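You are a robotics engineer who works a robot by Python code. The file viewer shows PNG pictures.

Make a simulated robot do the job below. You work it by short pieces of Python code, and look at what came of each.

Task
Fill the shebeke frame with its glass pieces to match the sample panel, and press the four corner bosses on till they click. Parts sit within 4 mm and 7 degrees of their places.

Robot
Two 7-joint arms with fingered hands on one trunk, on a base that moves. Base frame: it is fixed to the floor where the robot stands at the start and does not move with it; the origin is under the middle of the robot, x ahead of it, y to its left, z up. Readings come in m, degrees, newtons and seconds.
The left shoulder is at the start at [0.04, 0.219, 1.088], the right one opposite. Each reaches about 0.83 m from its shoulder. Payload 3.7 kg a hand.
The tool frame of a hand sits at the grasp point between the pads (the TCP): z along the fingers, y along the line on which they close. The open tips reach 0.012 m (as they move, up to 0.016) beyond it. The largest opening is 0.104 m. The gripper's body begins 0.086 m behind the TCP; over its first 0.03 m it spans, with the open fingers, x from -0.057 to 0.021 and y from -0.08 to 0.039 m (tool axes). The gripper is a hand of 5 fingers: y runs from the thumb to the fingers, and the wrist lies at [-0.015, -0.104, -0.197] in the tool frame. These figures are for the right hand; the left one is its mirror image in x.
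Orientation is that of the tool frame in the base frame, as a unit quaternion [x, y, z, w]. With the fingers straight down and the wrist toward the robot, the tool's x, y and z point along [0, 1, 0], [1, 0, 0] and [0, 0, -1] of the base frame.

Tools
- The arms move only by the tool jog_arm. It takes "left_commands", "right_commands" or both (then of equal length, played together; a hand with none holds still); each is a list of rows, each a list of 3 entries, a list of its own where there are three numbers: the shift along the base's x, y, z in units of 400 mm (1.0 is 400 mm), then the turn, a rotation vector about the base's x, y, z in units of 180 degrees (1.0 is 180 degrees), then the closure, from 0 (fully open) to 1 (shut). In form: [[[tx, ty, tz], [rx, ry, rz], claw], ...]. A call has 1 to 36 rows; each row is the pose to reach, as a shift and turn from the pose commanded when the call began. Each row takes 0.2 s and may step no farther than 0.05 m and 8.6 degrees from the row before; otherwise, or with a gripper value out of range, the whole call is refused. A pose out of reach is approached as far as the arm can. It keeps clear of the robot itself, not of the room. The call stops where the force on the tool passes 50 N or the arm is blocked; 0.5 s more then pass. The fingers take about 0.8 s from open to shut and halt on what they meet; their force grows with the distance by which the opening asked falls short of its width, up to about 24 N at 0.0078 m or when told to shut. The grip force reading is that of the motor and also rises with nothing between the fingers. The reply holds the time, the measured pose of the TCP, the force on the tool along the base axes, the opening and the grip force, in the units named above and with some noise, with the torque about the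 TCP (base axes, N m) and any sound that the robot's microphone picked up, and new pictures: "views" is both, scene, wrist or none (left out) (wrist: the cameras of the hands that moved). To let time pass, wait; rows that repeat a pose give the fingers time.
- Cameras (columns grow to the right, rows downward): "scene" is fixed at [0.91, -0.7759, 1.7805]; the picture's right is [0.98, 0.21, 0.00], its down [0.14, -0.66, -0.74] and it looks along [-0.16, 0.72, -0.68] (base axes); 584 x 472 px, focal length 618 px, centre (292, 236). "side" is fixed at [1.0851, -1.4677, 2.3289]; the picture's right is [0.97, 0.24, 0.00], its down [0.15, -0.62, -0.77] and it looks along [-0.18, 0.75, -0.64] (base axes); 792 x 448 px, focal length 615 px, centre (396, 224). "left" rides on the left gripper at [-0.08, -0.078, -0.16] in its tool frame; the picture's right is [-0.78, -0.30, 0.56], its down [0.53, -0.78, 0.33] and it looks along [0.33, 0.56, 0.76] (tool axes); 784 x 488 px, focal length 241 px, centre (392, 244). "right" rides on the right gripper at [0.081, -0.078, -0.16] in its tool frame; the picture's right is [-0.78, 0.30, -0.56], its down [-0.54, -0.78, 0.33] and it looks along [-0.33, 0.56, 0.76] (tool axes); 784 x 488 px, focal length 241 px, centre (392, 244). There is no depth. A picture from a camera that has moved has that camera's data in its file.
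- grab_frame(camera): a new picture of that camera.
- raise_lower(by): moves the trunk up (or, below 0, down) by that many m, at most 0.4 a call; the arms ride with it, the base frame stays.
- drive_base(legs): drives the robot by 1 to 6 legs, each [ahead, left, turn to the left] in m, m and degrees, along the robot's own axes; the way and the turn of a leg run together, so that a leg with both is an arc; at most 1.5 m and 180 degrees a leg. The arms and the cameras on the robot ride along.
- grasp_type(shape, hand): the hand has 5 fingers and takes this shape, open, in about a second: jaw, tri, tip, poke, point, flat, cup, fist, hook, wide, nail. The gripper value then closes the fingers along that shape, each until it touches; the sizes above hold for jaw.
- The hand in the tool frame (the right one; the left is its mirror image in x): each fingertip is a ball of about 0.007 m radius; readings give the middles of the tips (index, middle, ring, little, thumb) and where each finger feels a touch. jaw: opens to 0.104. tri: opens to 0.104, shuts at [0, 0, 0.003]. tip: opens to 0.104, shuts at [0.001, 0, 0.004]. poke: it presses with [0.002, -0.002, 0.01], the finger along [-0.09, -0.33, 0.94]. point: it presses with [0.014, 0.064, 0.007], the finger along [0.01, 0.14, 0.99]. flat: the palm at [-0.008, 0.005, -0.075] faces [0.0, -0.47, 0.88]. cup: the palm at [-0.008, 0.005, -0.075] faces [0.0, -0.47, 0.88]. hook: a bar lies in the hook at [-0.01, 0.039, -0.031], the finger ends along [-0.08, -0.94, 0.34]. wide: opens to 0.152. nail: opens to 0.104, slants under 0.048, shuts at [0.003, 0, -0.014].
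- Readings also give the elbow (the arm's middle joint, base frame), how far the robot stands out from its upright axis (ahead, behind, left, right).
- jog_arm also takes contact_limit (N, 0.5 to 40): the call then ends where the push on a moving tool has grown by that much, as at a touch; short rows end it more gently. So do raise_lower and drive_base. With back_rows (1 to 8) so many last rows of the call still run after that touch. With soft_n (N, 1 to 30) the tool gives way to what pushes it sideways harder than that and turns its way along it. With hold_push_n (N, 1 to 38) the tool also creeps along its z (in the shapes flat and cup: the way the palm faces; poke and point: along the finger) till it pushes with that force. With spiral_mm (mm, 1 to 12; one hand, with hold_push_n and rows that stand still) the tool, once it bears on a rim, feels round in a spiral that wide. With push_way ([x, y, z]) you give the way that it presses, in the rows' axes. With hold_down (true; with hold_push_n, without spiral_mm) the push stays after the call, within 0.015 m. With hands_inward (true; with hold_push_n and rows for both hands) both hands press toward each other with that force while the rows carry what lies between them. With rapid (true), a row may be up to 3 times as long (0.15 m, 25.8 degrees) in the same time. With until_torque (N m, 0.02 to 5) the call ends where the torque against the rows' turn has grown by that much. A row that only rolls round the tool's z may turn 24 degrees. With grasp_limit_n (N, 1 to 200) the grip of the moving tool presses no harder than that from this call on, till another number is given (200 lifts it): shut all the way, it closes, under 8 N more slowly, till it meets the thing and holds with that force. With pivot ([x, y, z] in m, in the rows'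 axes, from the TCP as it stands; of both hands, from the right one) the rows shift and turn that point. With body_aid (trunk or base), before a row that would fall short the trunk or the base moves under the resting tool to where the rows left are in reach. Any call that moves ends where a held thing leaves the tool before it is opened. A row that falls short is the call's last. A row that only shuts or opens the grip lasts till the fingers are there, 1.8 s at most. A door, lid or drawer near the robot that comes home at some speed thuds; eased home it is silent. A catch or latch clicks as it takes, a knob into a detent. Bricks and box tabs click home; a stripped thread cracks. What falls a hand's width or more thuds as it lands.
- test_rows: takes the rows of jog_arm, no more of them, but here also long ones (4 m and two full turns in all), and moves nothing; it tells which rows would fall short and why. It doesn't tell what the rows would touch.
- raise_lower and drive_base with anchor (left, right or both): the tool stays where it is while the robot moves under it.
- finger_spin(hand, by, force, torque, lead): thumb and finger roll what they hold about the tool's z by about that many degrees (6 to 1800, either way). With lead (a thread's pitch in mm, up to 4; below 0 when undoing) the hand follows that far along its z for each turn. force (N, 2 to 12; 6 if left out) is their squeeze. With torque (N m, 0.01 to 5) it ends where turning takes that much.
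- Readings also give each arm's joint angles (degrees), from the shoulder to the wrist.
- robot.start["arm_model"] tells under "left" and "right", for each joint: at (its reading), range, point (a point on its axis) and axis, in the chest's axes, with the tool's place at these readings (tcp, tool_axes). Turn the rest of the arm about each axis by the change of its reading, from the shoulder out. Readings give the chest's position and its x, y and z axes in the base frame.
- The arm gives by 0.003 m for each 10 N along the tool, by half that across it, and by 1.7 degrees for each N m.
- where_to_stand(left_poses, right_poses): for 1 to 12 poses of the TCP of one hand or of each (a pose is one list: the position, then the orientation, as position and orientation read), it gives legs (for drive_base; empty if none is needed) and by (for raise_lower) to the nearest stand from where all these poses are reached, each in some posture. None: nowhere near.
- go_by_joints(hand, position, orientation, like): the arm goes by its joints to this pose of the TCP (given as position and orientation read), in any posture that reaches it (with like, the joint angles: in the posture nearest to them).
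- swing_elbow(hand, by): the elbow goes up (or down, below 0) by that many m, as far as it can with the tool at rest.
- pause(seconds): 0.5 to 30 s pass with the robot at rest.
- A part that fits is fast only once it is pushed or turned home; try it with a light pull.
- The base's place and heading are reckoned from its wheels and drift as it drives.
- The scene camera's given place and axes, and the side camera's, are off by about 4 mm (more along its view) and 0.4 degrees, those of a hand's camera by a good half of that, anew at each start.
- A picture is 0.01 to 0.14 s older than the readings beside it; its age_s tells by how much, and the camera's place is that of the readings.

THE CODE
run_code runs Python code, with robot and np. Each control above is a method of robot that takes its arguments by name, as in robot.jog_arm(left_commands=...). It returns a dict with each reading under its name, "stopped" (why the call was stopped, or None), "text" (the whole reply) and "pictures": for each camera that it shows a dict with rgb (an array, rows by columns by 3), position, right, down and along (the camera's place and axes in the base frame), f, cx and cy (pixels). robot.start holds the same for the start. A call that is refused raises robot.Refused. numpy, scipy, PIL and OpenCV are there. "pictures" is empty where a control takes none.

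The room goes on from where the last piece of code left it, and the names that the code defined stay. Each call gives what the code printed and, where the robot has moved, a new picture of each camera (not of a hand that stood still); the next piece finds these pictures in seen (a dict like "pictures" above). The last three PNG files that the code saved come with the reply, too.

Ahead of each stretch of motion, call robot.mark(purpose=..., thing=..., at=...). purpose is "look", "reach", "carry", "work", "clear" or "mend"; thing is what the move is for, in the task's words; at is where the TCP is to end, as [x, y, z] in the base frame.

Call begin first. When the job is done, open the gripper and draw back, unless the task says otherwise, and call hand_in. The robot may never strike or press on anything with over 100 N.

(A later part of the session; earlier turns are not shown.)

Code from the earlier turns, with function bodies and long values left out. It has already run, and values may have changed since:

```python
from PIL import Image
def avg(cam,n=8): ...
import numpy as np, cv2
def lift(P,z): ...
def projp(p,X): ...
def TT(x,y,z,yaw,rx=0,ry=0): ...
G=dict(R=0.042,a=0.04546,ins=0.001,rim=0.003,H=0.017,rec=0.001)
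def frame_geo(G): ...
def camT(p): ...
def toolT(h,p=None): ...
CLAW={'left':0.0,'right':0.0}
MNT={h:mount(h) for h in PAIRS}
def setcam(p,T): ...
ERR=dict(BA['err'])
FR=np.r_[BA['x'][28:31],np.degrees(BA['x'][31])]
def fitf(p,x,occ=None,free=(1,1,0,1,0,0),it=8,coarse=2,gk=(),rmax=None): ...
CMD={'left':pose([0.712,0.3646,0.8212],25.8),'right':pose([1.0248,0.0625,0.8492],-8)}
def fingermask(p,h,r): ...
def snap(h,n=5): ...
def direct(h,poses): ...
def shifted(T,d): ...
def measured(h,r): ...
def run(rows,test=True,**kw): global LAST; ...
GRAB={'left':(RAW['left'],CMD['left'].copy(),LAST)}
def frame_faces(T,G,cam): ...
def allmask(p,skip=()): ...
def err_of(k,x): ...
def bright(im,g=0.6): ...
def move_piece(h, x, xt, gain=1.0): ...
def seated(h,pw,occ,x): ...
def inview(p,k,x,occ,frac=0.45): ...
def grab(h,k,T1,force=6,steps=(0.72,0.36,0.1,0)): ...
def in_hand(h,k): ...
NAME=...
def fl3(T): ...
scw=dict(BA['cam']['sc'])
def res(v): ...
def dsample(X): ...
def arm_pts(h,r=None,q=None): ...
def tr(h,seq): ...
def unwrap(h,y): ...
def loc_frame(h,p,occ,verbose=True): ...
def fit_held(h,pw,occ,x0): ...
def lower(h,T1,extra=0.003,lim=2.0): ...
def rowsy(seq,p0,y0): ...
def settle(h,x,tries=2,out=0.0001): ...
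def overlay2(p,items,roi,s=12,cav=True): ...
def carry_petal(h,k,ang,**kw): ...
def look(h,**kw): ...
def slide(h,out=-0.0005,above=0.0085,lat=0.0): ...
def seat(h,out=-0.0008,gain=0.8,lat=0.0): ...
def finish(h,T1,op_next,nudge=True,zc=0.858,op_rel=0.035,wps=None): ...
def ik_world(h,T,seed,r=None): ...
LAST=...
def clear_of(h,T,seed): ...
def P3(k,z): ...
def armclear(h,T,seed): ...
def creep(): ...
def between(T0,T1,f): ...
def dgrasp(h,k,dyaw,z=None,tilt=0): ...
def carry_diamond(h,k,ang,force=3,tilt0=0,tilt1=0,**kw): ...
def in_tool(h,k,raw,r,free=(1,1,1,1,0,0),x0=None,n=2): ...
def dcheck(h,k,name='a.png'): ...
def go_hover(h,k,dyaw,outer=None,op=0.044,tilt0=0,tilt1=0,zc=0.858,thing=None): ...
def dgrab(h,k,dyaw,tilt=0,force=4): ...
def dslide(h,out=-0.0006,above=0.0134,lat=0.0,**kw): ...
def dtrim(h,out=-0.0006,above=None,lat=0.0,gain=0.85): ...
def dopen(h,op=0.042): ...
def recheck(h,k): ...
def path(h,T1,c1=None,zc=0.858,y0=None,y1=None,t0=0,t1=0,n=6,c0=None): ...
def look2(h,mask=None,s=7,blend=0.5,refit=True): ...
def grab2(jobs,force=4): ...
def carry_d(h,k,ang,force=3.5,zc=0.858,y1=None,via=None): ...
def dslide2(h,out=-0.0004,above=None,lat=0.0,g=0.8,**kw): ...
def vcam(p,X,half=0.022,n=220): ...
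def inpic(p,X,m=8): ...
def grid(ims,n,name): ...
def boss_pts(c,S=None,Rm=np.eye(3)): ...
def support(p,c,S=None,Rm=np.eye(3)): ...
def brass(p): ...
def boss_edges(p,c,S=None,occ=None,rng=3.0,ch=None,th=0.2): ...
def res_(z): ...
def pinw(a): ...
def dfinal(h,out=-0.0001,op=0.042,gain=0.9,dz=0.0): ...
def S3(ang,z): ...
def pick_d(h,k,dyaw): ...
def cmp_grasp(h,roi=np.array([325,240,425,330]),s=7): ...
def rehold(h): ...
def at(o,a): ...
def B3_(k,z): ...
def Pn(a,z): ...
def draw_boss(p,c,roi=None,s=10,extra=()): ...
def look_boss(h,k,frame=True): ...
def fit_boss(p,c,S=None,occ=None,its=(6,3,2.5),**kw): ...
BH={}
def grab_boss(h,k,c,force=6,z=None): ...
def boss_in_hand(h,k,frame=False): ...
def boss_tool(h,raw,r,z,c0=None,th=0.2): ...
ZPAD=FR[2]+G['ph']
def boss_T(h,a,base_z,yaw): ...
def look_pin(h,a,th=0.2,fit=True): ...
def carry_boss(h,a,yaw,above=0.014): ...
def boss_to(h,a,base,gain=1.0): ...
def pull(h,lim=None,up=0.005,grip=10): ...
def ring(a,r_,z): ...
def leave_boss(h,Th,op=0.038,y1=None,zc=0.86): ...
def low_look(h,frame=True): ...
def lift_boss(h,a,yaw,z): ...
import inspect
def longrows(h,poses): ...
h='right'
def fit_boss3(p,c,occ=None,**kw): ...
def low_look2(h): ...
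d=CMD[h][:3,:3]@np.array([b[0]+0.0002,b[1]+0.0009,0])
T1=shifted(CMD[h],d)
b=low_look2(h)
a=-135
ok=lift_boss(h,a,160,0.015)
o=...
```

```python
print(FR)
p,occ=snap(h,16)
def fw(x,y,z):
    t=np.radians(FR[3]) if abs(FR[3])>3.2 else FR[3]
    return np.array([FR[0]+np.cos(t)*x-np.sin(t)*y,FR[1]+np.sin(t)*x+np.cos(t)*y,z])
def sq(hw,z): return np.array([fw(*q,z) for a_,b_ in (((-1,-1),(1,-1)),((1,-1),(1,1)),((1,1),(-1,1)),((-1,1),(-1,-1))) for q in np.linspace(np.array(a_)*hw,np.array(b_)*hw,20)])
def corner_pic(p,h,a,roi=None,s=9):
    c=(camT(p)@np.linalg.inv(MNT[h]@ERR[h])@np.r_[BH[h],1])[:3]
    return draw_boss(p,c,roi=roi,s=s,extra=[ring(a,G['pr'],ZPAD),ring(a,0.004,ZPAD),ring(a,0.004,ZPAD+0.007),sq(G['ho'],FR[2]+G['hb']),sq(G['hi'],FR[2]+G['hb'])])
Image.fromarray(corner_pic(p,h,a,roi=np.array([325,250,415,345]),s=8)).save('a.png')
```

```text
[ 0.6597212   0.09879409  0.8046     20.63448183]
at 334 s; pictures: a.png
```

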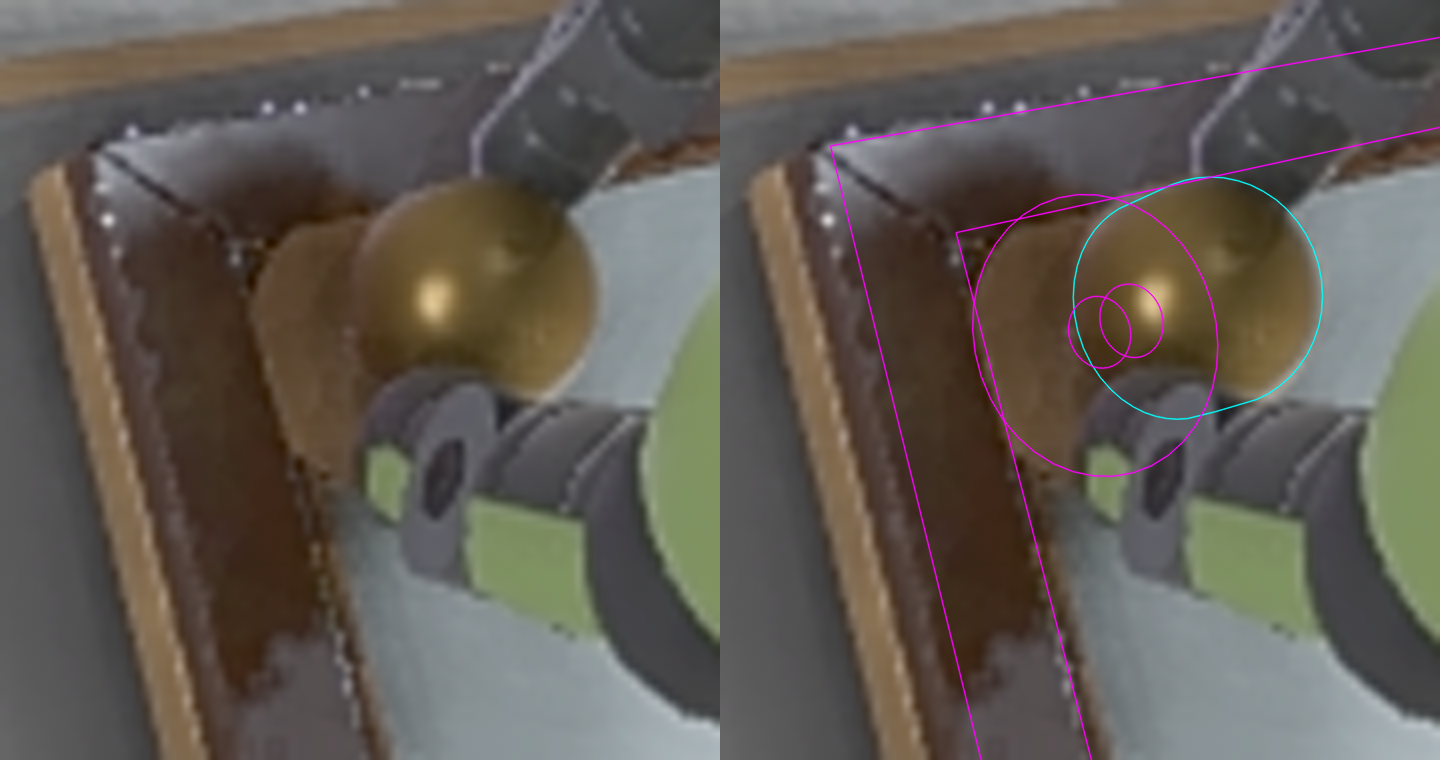

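```python
T0=CMD[h].copy();T1=boss_to(h,a,0.0,gain=1.0);dz=T0[2,3]-T1[2,3];print('dz',dz,np.round((T1[:3,3]-T0[:3,3])*1000,2))
robot.mark(purpose='carry',thing=NAME['b'],at=fl3(T1))
zs=[0.012,0.009]+list(np.arange(0.0075,-0.0026,-0.0014))
r=run(direct(h,[(shifted(T1,[0,0,z]),1) for z in zs]),contact_limit=2.5)
if r['stopped']:
    Tm=CMD[h].copy();CMD[h]=T1.copy();CMD[h][2,3]=Tm[2,3]
print(r['stopped'],[l for l in r['text'].split('\n') if 'heard' in l],'base over pad',(CMD[h]@np.r_[BH[h],1])[2]-ZPAD)
p,occ=snap(h,16)
Image.fromarray(corner_pic(p,h,a,roi=np.array([325,250,415,345]),s=8)).save('a.png')
```

```text
dz 0.015000000000000013 [  0.   0. -15.]
t 335.2 stopped stopped in row 4 (right hand): the force on the tool changed by as much as was asked; the commanded pose now lies on the row's line, as far along as the tool got chest z 1.1798
  right cmd [ 0.5865 -0.058   0.8339] yaw 159.8 read-cmd [ 0.1  0.2 -0.1] cam-cmd [-0.1 -0.2  0.1] [ 0.02 -0.08 -0.02]
     F [-0.3, -0.1, 3.9] open 0.0158 grip 6.5 idx [0.0011 0.0151 0.0042] thumb [-0.0003 -0.0184  0.0028] q [81.8, 48.0, -112.7, 124.1, 107.1, -55.2, -77.2] elb [0.7254, -0.352, 1.1311]
  > right_touch: [[-0.0004, 0.0112, 0.0034], -, -, -, [-0.0006, -0.0135, 0.0048]]
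  > stopped in row 4 (right hand): the force on the tool changed by as much as was asked; the commanded pose now lies on the row's line, as far along as the tool got
stopped in row 4 (right hand): the force on the tool changed by as much as was asked; the commanded pose now lies on the row's line, as far along as the tool got [] base over pad 0.013297822785039992
at 335 s; pictures: scene, left, side, a.png
```

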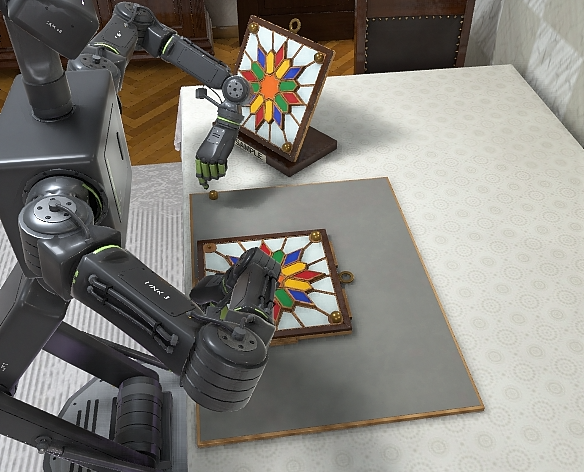

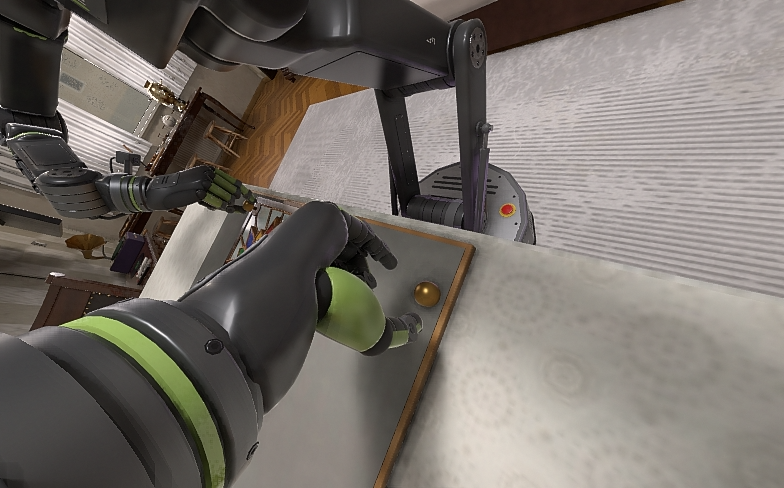

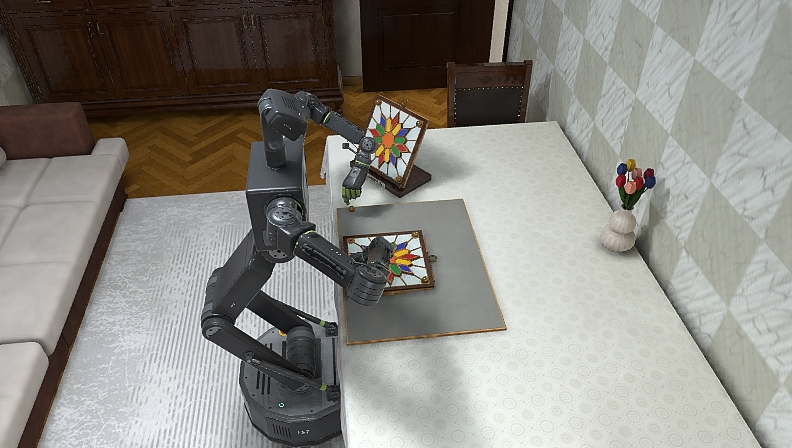

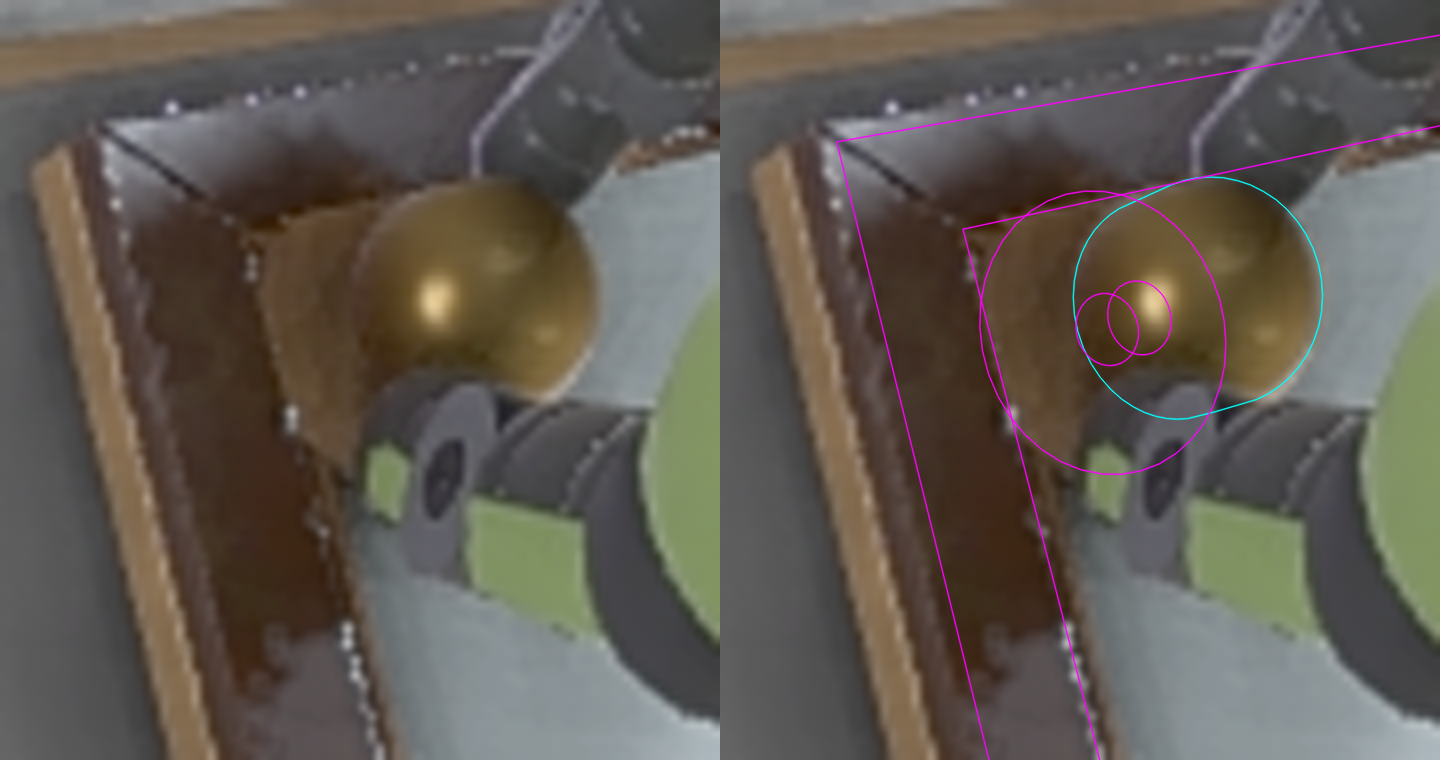

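```python
print(LAST['text'])
g=robot.grab_frame(camera='left');print(g['text'][:1500])
pl=avg('left',16)[0]
print({k:np.round(v,4) for k,v in pl.items() if k in('position',)})
u=projp(pl,pinw(a))[0].astype(int);print(u)
im=cv2.resize(bright(pl['rgb'][u[1]-35:u[1]+25,u[0]-45:u[0]+35],0.6),None,fx=12,fy=12,interpolation=cv2.INTER_CUBIC)
Image.fromarray(im).save('b.png')
ps=setcam(avg('scene',12)[0],camT(scw))
ims=[]
for a_ in (135,-135):
    u=projp(ps,pinw(a_))[0].astype(int)
    ims.append(cv2.resize(bright(ps['rgb'][u[1]-30:u[1]+20,u[0]-25:u[0]+25],0.6),None,fx=14,fy=14,interpolation=cv2.INTER_CUBIC))
Image.fromarray(np.hstack(ims)).save('c.png')
```

```text
time: 335.2
left_position: [0.4495, 0.3699, 0.8499]
left_orientation: [0.984, -0.176, 0.003, 0.006]
left_ft_force: [-0.1, -0.9, 4.2]
left_ft_torque: [0.09, -0.09, 0.01]
left_opening: 0.0403
left_gripper_force: 0.1
left_shape: tip
left_fingertips: [[-0.0005, 0.0281, 0.0035], [0.0092, -0.0036, -0.0482], [0.0253, -0.0076, -0.0562], [0.0361, -0.0082, -0.0626], [0.0005, -0.0272, 0.0024]]
left_joint angles: [70.3, 83.6, -95.1, 113.9, 115.7, -77.0, -109.5]
left_elbow: [0.2287, 0.503, 1.1489]
right_position: [0.5866, -0.0578, 0.8338]
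right_orientation: [-0.572, 0.82, 0.002, -0.002]
right_ft_force: [-0.3, -0.1, 3.9]
right_ft_torque: [0.02, -0.14, 0.0]
right_opening: 0.0158
right_gripper_force: 6.5
right_shape: tip
right_fingertips: [[0.0011, 0.0151, 0.0042], [-0.0079, -0.0031, -0.0586], [-0.0252, -0.0045, -0.0644], [-0.0365, -0.0059, -0.0699], [-0.0003, -0.0184, 0.0028]]
right_touch: [[-0.0004, 0.0112, 0.0034], -, -, -, [-0.0006, -0.0135, 0.0048]]
right_joint angles: [81.8, 48.0, -112.7, 124.1, 107.1, -55.2, -77.2]
right_elbow: [0.7254, -0.352, 1.1311]
right joints allow a turn about the tool's z of: [60.0, -180.0]
trunk travel left (down, up): [-0.408, 0.063]
robot x, y, heading: [0.3269, -0.026, 20.0]
stands out: [0.386, 0.338, 0.598, 0.513]
chest position: [0.3267, -0.0251, 1.1798]
chest axes: [[0.9393, 0.3432, -0.0014], [-0.3432, 0.9393, -0.0009], [0.001, 0.0013, 1.0]]
stopped in row 4 (right hand): the force on the tool changed by as much as was asked; the commanded pose now lies on the row's line, as far along as the tool got
taken
{'position': array([0.3988, 0.4737, 1.0056])}
[257 209]
at 335 s; pictures: b.png, c.png
```

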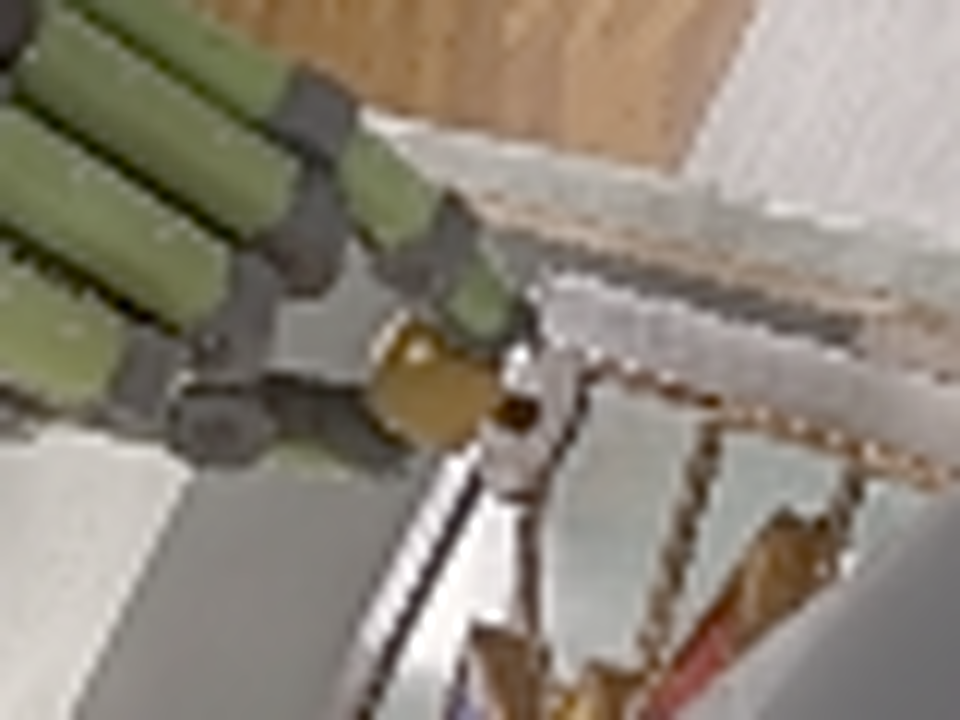

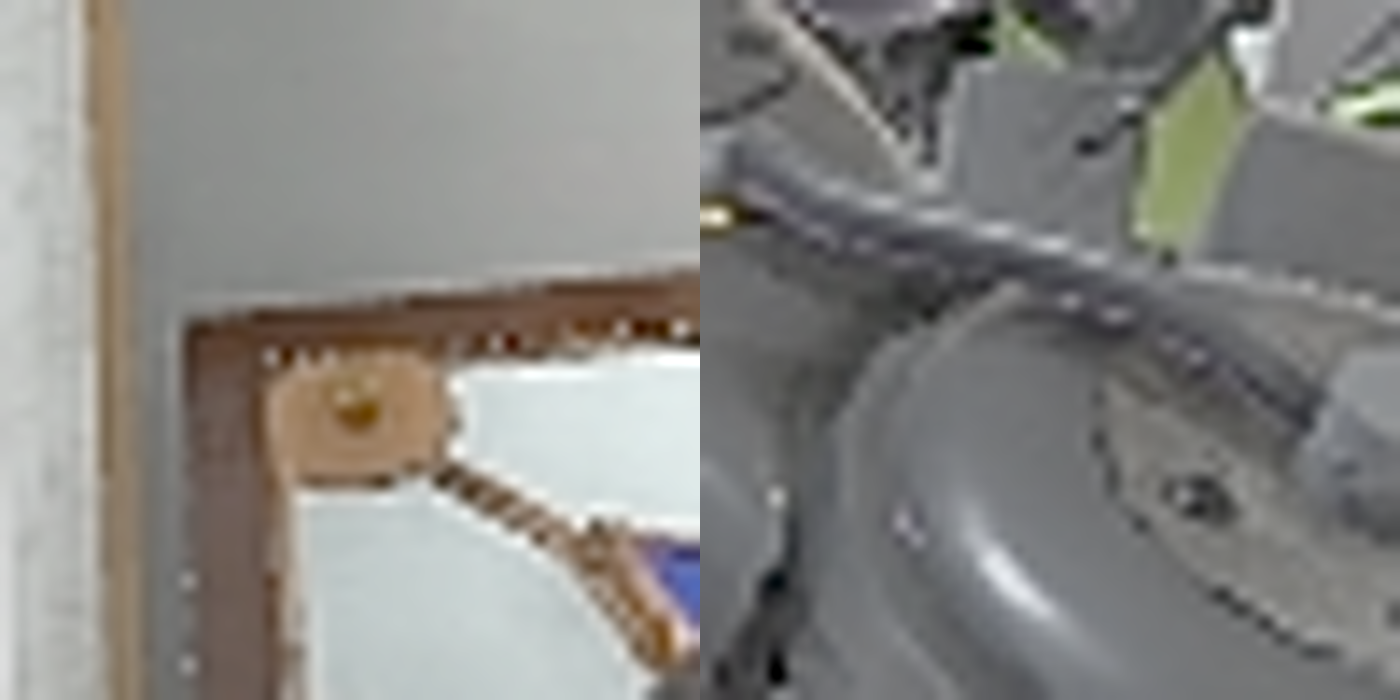

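```python
am=robot.start['arm_model']['right']
print([ (j['range']) for j in (am['joints'] if isinstance(am,dict) and 'joints' in am else am)] if not isinstance(am,dict) or 'joints' in am else am)
T1=boss_to(h,a,-0.002)
print(robot.test_rows(**direct(h,[(T1,1)]))['text'])
# local offset of the picture against the model, from the frame's outer corner and edges
p,occ=snap(h,16)
def planept(p,u,z):
    d=p['along']+p['right']*(u[0]-p['cx'])/p['f']+p['down']*(u[1]-p['cy'])/p['f'];return p['position']+d*(z-p['position'][2])/d[2]
p={k:(np.array(v) if k in('along','right','down','position') else v) for k,v in p.items()}
for du in ([0,-1.8],[-0.4,-1.8]):
    u0=projp(p,fw(-G['ho'],-G['ho'],ZPAD))[0]
    print(du,np.round((planept(p,u0+du,ZPAD)-planept(p,u0,ZPAD))*1000,2))
print(np.round(toolT(h)[:3,3],4),np.round(CMD[h][:3,3],4))
```

```text
{'at': [112.85, 19.98, -73.26, 105.88, -99.9, 104.71, -97.33], 'range': [[-66.0, 170.0], [-23.0, 147.0], [-147.0, 147.0], [2.0, 144.0], [-164.0, 164.0], [-115.0, 115.0], [-172.0, 172.0]], 'point': [[0.0386, -0.1522, -0.0076], [0.0386, -0.2207, -0.0077], [0.121, -0.2533, 0.0271], [0.3169, -0.3113, 0.1161], [0.3295, -0.2231, 0.1515], [0.3186, -0.0322, 0.207], [0.3517, -0.0321, 0.1631]], 'axis': [[0.0, -1.0, -0.0015], [0.3895, 0.0014, -0.921], [0.8656, -0.3422, 0.3655], [-0.4636, -0.2719, 0.8433], [-0.0548, 0.9587, 0.279], [-0.7914, 0.1286, -0.5976], [0.6028, 0.0018, -0.7979]], 'slides': [False, False, False, False, False, False, False], 'tcp': [0.4233, -0.0168, 0.0099], 'tool_axes': [[-0.0002, 1.0, 0.0021], [1.0, 0.0002, 0.0012], [0.0012, 0.0021, -1.0]]}
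every row is in reach
right fingertips at the last pose, as now bent (base frame): [[0.573, -0.053, 0.81], [0.592, -0.052, 0.873], [0.6, -0.036, 0.879], [0.605, -0.026, 0.884], [0.604, -0.064, 0.811]]
[0, -1.8] [-1.56 -0.17  0.  ]
[-0.4, -1.8] [-1.49 -0.52  0.  ]
[ 0.5865 -0.0582  0.834 ] [ 0.5874 -0.0581  0.8339]
at 335 s; pictures: scene, side
```

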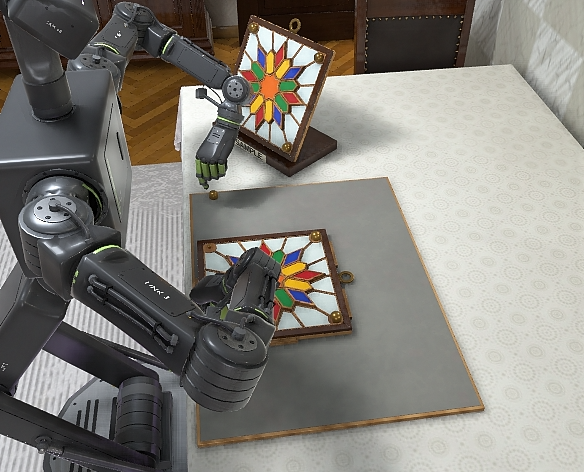

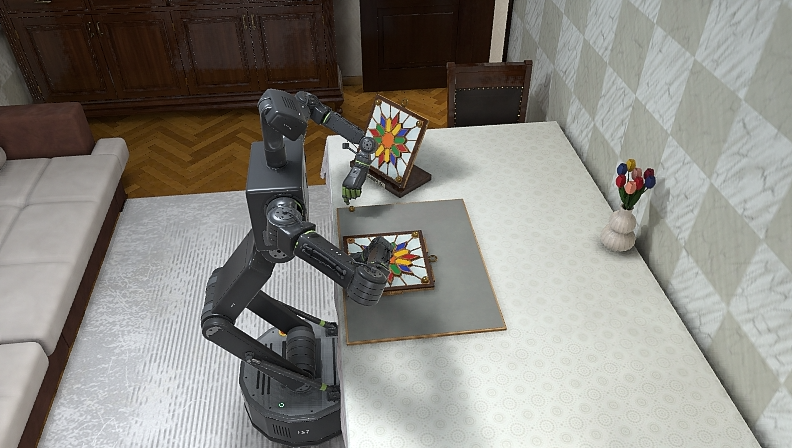

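```python
p,occ=snap(h,16)
print(np.round(toolT(h)[:3,3],4))
Image.fromarray(corner_pic(p,h,a,roi=np.array([325,250,415,345]),s=8)).save('a.png')
Tf=TT(*FR)
roi=np.array([325,250,565,488]);s=4
im=cv2.resize(bright(p['rgb'][roi[1]:roi[3],roi[0]:roi[2]],0.7),None,fx=s,fy=s,interpolation=cv2.INTER_CUBIC)
def dr(P_,col,cl=True): cv2.polylines(im,[np.round(((projp(p,P_)-roi[:2])*s-.5)*16).astype(np.int32)],cl,col,1,cv2.LINE_AA,4)
fg=frame_geo(G);print(len(fg),[type(x) for x in fg],[np.shape(x) if not isinstance(x,list) else len(x) for x in fg])
dr(lift(fg[0],0)@Tf[:3,:3].T+Tf[:3,3],(0,255,0));dr(sq(G['ho'],ZPAD),(255,0,255));dr(sq(G['hi'],ZPAD),(255,0,255))
Image.fromarray(im).save('b.png')
import dis,io
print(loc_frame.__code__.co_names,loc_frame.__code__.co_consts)
```

```text
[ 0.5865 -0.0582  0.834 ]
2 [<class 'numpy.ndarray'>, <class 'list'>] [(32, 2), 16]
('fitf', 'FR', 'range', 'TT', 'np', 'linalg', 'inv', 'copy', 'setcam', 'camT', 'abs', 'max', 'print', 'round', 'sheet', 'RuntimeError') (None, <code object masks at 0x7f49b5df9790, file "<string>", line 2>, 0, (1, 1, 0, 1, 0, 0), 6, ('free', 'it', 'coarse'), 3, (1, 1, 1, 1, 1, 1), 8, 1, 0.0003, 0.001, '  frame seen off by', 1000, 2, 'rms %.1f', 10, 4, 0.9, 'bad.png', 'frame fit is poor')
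at 335 s; pictures: a.png, b.png
```

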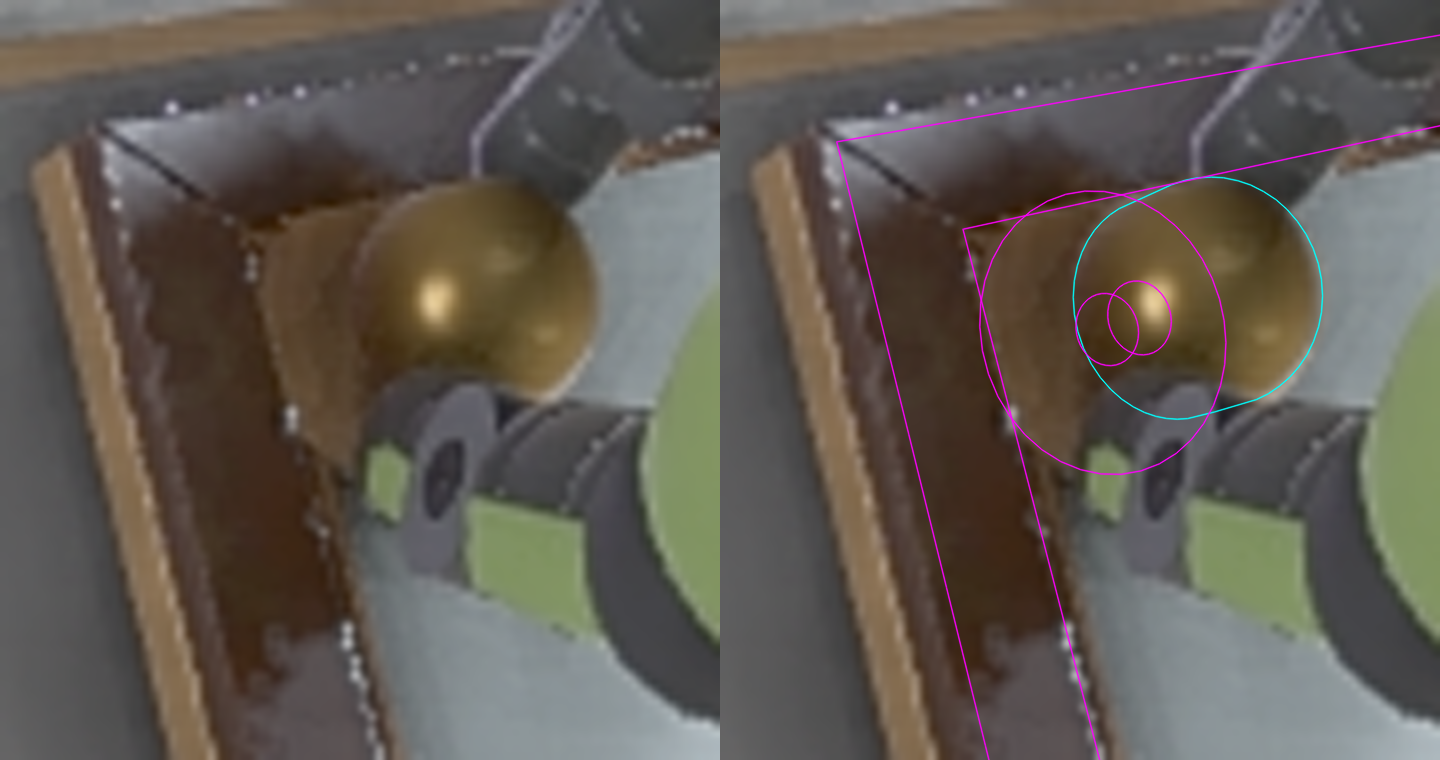

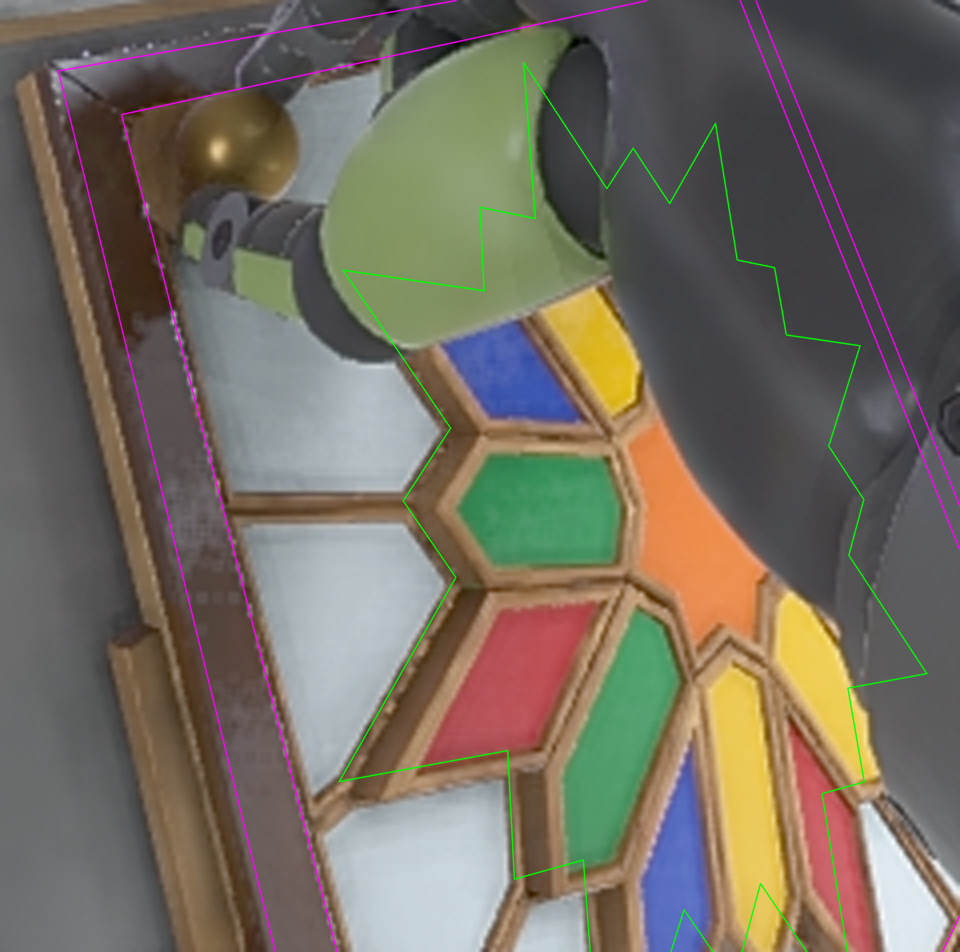

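```python
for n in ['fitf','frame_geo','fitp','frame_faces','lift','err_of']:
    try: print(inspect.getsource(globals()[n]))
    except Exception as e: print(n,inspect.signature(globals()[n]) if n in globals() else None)
import dis
dis.dis(loc_frame)
```

```text
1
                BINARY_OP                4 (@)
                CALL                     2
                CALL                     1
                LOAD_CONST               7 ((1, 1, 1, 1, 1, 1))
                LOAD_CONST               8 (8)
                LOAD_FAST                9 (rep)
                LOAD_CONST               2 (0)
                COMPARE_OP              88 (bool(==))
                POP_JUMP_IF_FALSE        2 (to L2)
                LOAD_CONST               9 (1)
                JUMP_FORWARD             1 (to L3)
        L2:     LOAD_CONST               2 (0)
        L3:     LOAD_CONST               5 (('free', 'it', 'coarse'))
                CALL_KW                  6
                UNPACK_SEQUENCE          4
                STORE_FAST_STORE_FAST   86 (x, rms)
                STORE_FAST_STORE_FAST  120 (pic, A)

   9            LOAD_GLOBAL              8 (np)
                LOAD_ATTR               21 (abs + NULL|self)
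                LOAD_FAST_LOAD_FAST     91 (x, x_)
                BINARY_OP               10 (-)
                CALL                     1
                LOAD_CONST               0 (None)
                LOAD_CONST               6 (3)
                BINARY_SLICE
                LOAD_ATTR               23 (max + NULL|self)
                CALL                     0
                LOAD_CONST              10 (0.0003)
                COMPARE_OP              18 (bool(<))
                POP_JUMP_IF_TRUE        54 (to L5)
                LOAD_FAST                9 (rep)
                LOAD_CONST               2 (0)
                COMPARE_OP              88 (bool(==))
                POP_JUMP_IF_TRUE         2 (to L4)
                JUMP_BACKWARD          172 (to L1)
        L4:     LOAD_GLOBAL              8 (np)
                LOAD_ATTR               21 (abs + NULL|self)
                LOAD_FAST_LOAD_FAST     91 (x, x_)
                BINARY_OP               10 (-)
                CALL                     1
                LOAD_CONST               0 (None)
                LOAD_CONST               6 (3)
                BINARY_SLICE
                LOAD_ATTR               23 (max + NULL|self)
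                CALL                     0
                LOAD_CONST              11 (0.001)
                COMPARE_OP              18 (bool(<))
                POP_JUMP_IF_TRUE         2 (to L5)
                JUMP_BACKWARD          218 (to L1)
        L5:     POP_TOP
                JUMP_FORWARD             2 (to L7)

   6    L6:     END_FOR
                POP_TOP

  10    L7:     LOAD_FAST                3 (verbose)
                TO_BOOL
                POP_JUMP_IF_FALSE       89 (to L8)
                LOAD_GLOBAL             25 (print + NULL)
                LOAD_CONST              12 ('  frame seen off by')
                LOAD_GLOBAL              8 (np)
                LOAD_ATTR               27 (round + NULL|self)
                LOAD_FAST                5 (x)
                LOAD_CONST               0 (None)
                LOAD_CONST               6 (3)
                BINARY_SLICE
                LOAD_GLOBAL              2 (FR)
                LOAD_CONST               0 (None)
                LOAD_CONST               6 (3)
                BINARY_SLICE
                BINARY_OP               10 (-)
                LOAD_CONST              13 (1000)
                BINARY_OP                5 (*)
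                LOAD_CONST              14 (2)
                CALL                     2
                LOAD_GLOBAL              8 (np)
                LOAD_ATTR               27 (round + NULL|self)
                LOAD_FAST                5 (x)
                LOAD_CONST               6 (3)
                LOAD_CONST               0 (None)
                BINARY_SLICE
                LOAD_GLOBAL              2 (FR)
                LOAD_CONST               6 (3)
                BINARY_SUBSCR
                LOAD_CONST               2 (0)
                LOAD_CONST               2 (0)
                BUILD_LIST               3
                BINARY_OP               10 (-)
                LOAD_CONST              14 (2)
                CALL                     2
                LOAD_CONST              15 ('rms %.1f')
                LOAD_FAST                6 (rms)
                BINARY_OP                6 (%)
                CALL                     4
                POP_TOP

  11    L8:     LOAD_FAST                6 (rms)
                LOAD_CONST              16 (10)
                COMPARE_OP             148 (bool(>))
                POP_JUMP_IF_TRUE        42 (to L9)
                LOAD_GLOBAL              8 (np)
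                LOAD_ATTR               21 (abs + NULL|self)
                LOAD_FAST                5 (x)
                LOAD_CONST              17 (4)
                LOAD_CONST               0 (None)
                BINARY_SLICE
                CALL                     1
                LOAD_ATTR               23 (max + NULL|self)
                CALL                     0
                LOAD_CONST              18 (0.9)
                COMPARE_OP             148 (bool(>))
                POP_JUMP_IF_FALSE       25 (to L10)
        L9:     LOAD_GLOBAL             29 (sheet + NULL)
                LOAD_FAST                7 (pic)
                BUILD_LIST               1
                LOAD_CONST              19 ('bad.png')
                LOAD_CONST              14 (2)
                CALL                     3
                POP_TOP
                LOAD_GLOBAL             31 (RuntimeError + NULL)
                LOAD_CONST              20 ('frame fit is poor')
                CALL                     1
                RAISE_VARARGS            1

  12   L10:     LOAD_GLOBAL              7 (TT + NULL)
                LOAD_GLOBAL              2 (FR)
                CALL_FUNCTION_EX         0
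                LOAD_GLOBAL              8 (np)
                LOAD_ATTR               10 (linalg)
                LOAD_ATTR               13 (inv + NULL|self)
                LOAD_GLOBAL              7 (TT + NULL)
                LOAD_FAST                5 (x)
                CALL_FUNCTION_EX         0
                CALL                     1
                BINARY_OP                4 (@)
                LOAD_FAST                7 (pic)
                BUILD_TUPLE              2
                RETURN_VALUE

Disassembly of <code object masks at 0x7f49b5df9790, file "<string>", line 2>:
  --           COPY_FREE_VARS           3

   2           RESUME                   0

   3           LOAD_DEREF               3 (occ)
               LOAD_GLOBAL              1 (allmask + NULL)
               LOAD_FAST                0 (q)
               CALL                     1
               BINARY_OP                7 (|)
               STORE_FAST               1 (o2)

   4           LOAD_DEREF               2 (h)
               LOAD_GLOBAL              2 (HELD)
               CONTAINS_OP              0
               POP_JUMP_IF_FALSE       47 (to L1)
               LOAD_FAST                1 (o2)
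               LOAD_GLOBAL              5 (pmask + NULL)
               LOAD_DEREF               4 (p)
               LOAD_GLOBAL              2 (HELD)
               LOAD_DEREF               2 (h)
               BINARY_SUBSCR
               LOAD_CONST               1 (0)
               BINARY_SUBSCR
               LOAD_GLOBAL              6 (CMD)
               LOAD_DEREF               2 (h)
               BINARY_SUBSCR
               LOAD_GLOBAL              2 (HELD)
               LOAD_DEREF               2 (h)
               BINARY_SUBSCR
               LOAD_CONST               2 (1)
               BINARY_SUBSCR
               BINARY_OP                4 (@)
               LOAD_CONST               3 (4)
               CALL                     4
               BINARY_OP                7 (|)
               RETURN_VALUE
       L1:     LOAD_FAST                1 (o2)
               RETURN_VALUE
at 335 s; pictures: none, as the robot has not moved
```

```python
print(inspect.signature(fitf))
buf=io.StringIO();dis.dis(loc_frame,file=buf,depth=0);t=buf.getvalue()
print('\n'.join(' '.join(l.split()) for l in t.split('\n')[:75] if l.strip()))
```

```text
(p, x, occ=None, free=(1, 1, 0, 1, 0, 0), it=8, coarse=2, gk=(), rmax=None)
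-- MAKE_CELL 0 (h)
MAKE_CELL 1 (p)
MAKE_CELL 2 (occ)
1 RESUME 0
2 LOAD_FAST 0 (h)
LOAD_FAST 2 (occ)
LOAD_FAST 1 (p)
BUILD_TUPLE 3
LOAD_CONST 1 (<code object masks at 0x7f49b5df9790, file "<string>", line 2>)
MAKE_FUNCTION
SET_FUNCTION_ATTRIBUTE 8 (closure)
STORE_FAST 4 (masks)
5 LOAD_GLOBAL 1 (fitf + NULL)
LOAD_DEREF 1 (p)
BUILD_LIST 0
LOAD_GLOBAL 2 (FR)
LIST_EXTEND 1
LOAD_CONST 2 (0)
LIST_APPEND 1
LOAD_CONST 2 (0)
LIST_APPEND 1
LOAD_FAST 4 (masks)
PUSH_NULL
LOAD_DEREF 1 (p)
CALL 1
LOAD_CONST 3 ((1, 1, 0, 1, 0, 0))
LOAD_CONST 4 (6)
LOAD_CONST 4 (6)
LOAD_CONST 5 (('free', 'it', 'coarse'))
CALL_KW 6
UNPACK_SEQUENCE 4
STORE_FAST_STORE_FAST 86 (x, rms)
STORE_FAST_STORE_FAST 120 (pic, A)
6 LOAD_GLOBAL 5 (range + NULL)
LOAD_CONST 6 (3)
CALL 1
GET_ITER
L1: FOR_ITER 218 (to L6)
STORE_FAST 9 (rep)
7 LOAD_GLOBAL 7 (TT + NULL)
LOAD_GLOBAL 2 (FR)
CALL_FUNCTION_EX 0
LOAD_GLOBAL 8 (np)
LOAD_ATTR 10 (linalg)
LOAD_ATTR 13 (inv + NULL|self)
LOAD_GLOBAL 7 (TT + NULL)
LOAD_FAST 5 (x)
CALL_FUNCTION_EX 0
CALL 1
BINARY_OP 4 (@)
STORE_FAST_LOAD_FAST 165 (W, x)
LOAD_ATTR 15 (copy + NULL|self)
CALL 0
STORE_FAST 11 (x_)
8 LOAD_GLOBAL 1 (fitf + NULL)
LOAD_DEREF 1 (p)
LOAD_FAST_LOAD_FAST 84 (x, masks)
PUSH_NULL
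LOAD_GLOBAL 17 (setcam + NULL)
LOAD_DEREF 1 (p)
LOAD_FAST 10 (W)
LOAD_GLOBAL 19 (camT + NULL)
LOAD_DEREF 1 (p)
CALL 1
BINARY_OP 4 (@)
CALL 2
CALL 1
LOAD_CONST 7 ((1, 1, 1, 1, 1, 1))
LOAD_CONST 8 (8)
at 335 s; pictures: none, as the robot has not moved
```

```python
def look_pin3(h,a,frees=((1,1,1,0,0,0),(1,1,1,1,0,0)),save=True):
    raw=avg(h,16)[0];Tt=CMD[h].copy();Tt[:3,:3]=measured(h,LAST)[:3,:3]
    p=setcam(raw,Tt@MNT[h]@ERR[h]);occ=fingermask(p,h,LAST);out=[]
    for fr in frees:
        x=np.array([*FR,0,0]);q=p
        for rep in range(3):
            x,rms,pic,A=fitf(p,x,occ|allmask(q),free=fr,it=8,coarse=2 if rep==0 else 0)
            W=TT(*FR)@np.linalg.inv(TT(*x));q=setcam(p,W@camT(p))
        c=(W@Tt@np.r_[BH[h],1])[:3]
        print('  ',fr,'frame off',np.round((x[:3]-FR[:3])*1000,2),np.round(x[3]-FR[3],2),'rms %.1f'%rms,'base - pad',np.round((c-np.r_[pinw(a)[:2],ZPAD])*1000,2));out.append((W@Tt,q))
    if save: Image.fromarray(corner_pic(out[0][1],h,a,roi=np.array([325,250,415,345]) if h=='right' else np.array([369,250,459,345]),s=8)).save('a.png')
    return out
O=look_pin3(h,a)
p=O[0][1]
im=cv2.resize(bright(p['rgb'][roi[1]:roi[3],roi[0]:roi[2]],0.7),None,fx=s,fy=s,interpolation=cv2.INTER_CUBIC)
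dr(lift(fg[0],0)@Tf[:3,:3].T+Tf[:3,3],(0,255,0));dr(sq(G['ho'],ZPAD),(255,0,255));dr(sq(G['hi'],ZPAD),(255,0,255))
Image.fromarray(im).save('b.png')
```

```text
Traceback (most recent call last):
  File "code193", line 13, in <module>
    O=look_pin3(h,a)
  File "code193", line 7, in look_pin3
    x,rms,pic,A=fitf(p,x,occ|allmask(q),free=fr,it=8,coarse=2 if rep==0 else 0)
                ~~~~^^^^^^^^^^^^^^^^^^^^^^^^^^^^^^^^^^^^^^^^^^^^^^^^^^^^^^^^^^^
TypeError: sq() missing 1 required positional argument: 'z'
at 335 s; pictures: none, as the robot has not moved
```

```python
import types
def gl(code):
    out=set(i.argval for i in dis.get_instructions(code) if i.opname=='LOAD_GLOBAL')
    for c_ in code.co_consts:
        if isinstance(c_,types.CodeType): out|=gl(c_)
    return out
mine={'sq','fw','dr','roi','s','fg','im','t','g','buf','am','u','O','Tf','planept','u0','du','ims','a_','ps','pl','occl','ol','pw','b2','P','L','Rr','zs','cl','dz','d','b','c','o','n','f','yaw','Th','T0','T1','Tm','ok','io','dis','longrows','p_','corner_pic','fit_boss3','low_look2'}
for k,v in list(globals().items()):
    if isinstance(v,types.FunctionType) and v.__globals__ is globals():
        x=gl(v.__code__)&mine
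        if x: print(k,x)
def ctx(code,name):
    I=list(dis.get_instructions(code))
    for i,ins in enumerate(I):
        if ins.opname=='LOAD_GLOBAL' and ins.argval==name:
            print(code.co_name,'...',' | '.join(f'{j.opname} {j.argrepr}' for j in I[max(0,i-6):i+22]));print()
    for c_ in code.co_consts:
        if isinstance(c_,types.CodeType): ctx(c_,name)
ctx(fitf.__code__,'sq')
```

```text
sq {'fw'}
frame_faces {'sq'}
low_look2 {'fit_boss3'}
corner_pic {'sq'}
dr {'roi', 'im', 's'}
look_pin3 {'corner_pic'}
gl {'dis'}
at 335 s; pictures: none, as the robot has not moved
```

```python
print(' | '.join(f'{j.opname[:12]} {j.argrepr}' for j in dis.get_instructions(frame_faces.__code__)))
```

```text
MAKE_CELL T | RESUME  | LOAD_FAST T | BUILD_TUPLE  | LOAD_CONST <code object <lambda> at 0x7f49b5c748b0, file "<string>", line 3> | MAKE_FUNCTIO  | SET_FUNCTION closure | STORE_FAST w | LOAD_GLOBAL frame_geo + NULL | LOAD_FAST G | CALL  | UNPACK_SEQUE  | STORE_FAST_S Co, W | LOAD_FAST w | PUSH_NULL  | LOAD_GLOBAL lift + NULL | LOAD_FAST Co | LOAD_CONST 0 | CALL  | CALL  | STORE_FAST_L top, w | PUSH_NULL  | LOAD_GLOBAL lift + NULL | LOAD_FAST_LO Co, G | LOAD_CONST 'dep' | BINARY_SUBSC  | UNARY_NEGATI  | CALL  | CALL  | STORE_FAST_L bot, G | LOAD_CONST 'hs' | BINARY_SUBSC  | STORE_FAST_L hs, G | LOAD_CONST 'ho' | BINARY_SUBSC  | STORE_FAST ho | LOAD_CONST 1 | LOAD_FAST w | PUSH_NULL  | LOAD_GLOBAL lift + NULL | LOAD_GLOBAL sq + NULL | LOAD_FAST hs | CALL  | LOAD_CONST 0 | CALL  | CALL  | BUILD_LIST  | BUILD_TUPLE  | BUILD_LIST  | STORE_FAST F | BUILD_LIST  | STORE_FAST_L sides, W | GET_ITER  | LOAD_FAST_AN P | SWAP  | BUILD_LIST  | SWAP  | GET_ITER  | FOR_ITER to L2 | STORE_FAST_L P, w | PUSH_NULL  | LOAD_GLOBAL lift + NULL | LOAD_FAST P | LOAD_CONST 0 | CALL  | CALL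  | LIST_APPEND  | JUMP_BACKWAR to L1 | END_FOR  | POP_TOP  | STORE_FAST holes | STORE_FAST P | LOAD_GLOBAL enumerate + NULL | LOAD_FAST W | CALL  | GET_ITER  | FOR_ITER to L4 | UNPACK_SEQUE  | STORE_FAST_S i, P | LOAD_FAST F | LOAD_CONST 3 | LOAD_FAST_LO holes, i | BINARY_SUBSC  | BUILD_LIST  | BUILD_TUPLE  | LOAD_CONST 30 | LOAD_FAST i | BINARY_OP + | LOAD_FAST w | PUSH_NULL  | LOAD_GLOBAL lift + NULL | LOAD_FAST_LO P, G | LOAD_CONST 'wr' | BINARY_SUBSC  | UNARY_NEGATI  | CALL  | CALL  | BUILD_LIST  | BUILD_TUPLE  | BUILD_LIST  | BINARY_OP += | STORE_FAST F | JUMP_BACKWAR to L3 | END_FOR  | POP_TOP  | LOAD_GLOBAL range + NULL | LOAD_CONST 32 | CALL  | GET_ITER  | FOR_ITER to L7 | STORE_FAST i | LOAD_FAST i | LOAD_CONST 1 | BINARY_OP + | LOAD_CONST 32 | BINARY_OP % | STORE_FAST_L j, top | LOAD_FAST j | BINARY_SUBSC  | LOAD_FAST_LO top, i | BINARY_SUBSC  | BINARY_OP - | STORE_FAST e | LOAD_GLOBAL np | LOAD_ATTR cross + NULL|self | LOAD_FAST e | LOAD_DEREF T | LOAD_CONST None | LOAD_CONST 3 | BUILD_SLICE  | LOAD_CONST 2 | BUILD_TUPLE  | BINARY_SUBSC  | CALL  | UNARY_NEGATI  | STORE_FAST nn | LOAD_FAST_LO top, i | BINARY_SUBSC  | LOAD_FAST_LO top, j | BINARY_SUBSC  | BINARY_OP + | LOAD_CONST 2 | BINARY_OP / | STORE_FAST m | LOAD_FAST nn | LOAD_FAST cam | LOAD_FAST m | BINARY_OP - | BINARY_OP @ | LOAD_CONST 0 | COMPARE_OP bool(>) | POP_JUMP_IF_ to L6 | JUMP_BACKWAR to L5 | LOAD_FAST_LO Co, j | BINARY_SUBSC  | LOAD_FAST_LO Co, i | BINARY_SUBSC  | BINARY_OP - | STORE_FAST d | LOAD_GLOBAL int + NULL | LOAD_GLOBAL round + NULL | LOAD_GLOBAL np | LOAD_ATTR degrees + NULL|self | LOAD_GLOBAL np | LOAD_ATTR arctan2 + NULL|self | LOAD_FAST d | LOAD_CONST 1 | BINARY_SUBSC  | LOAD_FAST d | LOAD_CONST 0 | BINARY_SUBSC  | CALL  | CALL  | LOAD_CONST 22.5 | BINARY_OP / | CALL  | CALL  | LOAD_CONST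 16 | BINARY_OP % | STORE_FAST kk | LOAD_FAST sides | LOAD_ATTR append + NULL|self | LOAD_GLOBAL np | LOAD_ATTR linalg | LOAD_ATTR norm + NULL|self | LOAD_FAST cam | LOAD_FAST m | BINARY_OP - | CALL  | UNARY_NEGATI  | LOAD_CONST 10 | LOAD_FAST kk | BINARY_OP + | LOAD_GLOBAL np | LOAD_ATTR array + NULL|self | LOAD_FAST_LO top, i | BINARY_SUBSC  | LOAD_FAST_LO top, j | BINARY_SUBSC  | LOAD_FAST_LO bot, j | BINARY_SUBSC  | LOAD_FAST_LO bot, i | BINARY_SUBSC  | BUILD_LIST  | CALL  | BUILD_TUPLE  | CALL  | POP_TOP  | JUMP_BACKWAR to L5 | END_FOR  | POP_TOP  | LOAD_FAST sides | LOAD_ATTR sort + NULL|self | LOAD_CONST <code object <lambda> at 0x7f49b5c7e410, file "<string>", line 12> | MAKE_FUNCTIO  | LOAD_CONST ('key',) | CALL_KW  | POP_TOP  | LOAD_FAST_LO F, sides | GET_ITER  | LOAD_FAST_AN s | SWAP  | BUILD_LIST  | SWAP  | GET_ITER  | FOR_ITER to L9 | STORE_FAST s | LOAD_FAST s | LOAD_CONST 1 | BINARY_SUBSC  | LOAD_FAST s | LOAD_CONST 2 | BINARY_SUBSC  | BUILD_LIST  | BUILD_TUPLE  | LIST_APPEND  | JUMP_BACKWAR to L8 | END_FOR  | POP_TOP  | SWAP  | STORE_FAST s | BINARY_OP += | STORE_FAST F | LOAD_FAST F | LOAD_ATTR append + NULL|self | LOAD_CONST 2 | LOAD_FAST w | PUSH_NULL  | LOAD_GLOBAL lift + NULL | LOAD_GLOBAL sq + NULL | LOAD_FAST hs | LOAD_CONST 0.008 | BINARY_OP + | CALL  | LOAD_CONST 0 | CALL  | CALL  | LOAD_FAST top | BUILD_LIST  | LOAD_FAST holes | BINARY_OP + | BUILD_TUPLE  | CALL  | POP_TOP  | LOAD_GLOBAL cavity + NULL | LOAD_FAST G | LOAD_CONST 'R' | BINARY_SUBSC  | LOAD_FAST G | LOAD_CONST 'a' | BINARY_SUBSC  | CALL  | STORE_FAST C | LOAD_GLOBAL range + NULL | LOAD_CONST 16 | CALL  | GET_ITER  | FOR_ITER to L11 | STORE_FAST i | LOAD_FAST C | LOAD_CONST 2 | LOAD_FAST i | BINARY_OP * | BINARY_SUBSC  | STORE_FAST a | LOAD_FAST a | LOAD_GLOBAL np | LOAD_ATTR abs +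 NULL|self | LOAD_FAST a | CALL  | LOAD_ATTR max + NULL|self | CALL  | BINARY_OP / | LOAD_FAST hs | LOAD_CONST 0.003 | BINARY_OP + | BINARY_OP * | STORE_FAST b | LOAD_GLOBAL np | LOAD_ATTR array + NULL|self | LOAD_FAST a | LOAD_CONST 1 | BINARY_SUBSC  | UNARY_NEGATI  | LOAD_FAST a | LOAD_CONST 0 | BINARY_SUBSC  | BUILD_LIST  | CALL  | LOAD_GLOBAL np | LOAD_ATTR linalg | LOAD_ATTR norm + NULL|self | LOAD_FAST a | CALL  | BINARY_OP / | LOAD_FAST G | LOAD_CONST 'gap' | BINARY_SUBSC  | BINARY_OP * | STORE_FAST n | LOAD_FAST a | LOAD_CONST 1 | LOAD_CONST 0.001 | LOAD_GLOBAL np | LOAD_ATTR linalg | LOAD_ATTR norm + NULL|self | LOAD_FAST a | CALL  | BINARY_OP / | BINARY_OP + | BINARY_OP * | STORE_FAST a | LOAD_FAST F | LOAD_ATTR append + NULL|self | LOAD_CONST 50 | LOAD_FAST i | BINARY_OP + | LOAD_FAST w | PUSH_NULL  | LOAD_GLOBAL lift + NULL | LOAD_GLOBAL np | LOAD_ATTR array + NULL|self | LOAD_FAST a | LOAD_FAST n | BINARY_OP - | LOAD_FAST b | LOAD_FAST n | BINARY_OP - | LOAD_FAST b | LOAD_FAST n | BINARY_OP + | LOAD_FAST a | LOAD_FAST n | BINARY_OP + | BUILD_LIST  | CALL  | LOAD_CONST -0.0003 | CALL  | CALL  | BUILD_LIST  | BUILD_TUPLE  | CALL  | POP_TOP  | JUMP_BACKWAR to L10 | END_FOR  | POP_TOP  | LOAD_GLOBAL sq + NULL | LOAD_FAST G | LOAD_CONST 'pin' | BINARY_SUBSC  | CALL  | GET_ITER  | FOR_ITER to L13 | STORE_FAST c | LOAD_FAST F | LOAD_ATTR append + NULL|self | LOAD_CONST 4 | LOAD_FAST w | PUSH_NULL  | LOAD_GLOBAL lift + NULL | LOAD_GLOBAL circ + NULL | LOAD_FAST c | LOAD_FAST G | LOAD_CONST 'pr' | BINARY_SUBSC  | LOAD_CONST 40 | CALL  | LOAD_FAST G | LOAD_CONST 'ph' | BINARY_SUBSC  | CALL  | CALL  | BUILD_LIST  | BUILD_TUPLE  | CALL  | POP_TOP  | JUMP_BACKWAR to L12 | END_FOR  | POP_TOP  | LOAD_FAST F | RETURN_VALUE  | SWAP  | POP_TOP  | SWAP  | STORE_FAST P | RERAISE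  | SWAP  | POP_TOP  | SWAP  | STORE_FAST s | RERAISE
at 335 s; pictures: none, as the robot has not moved
```

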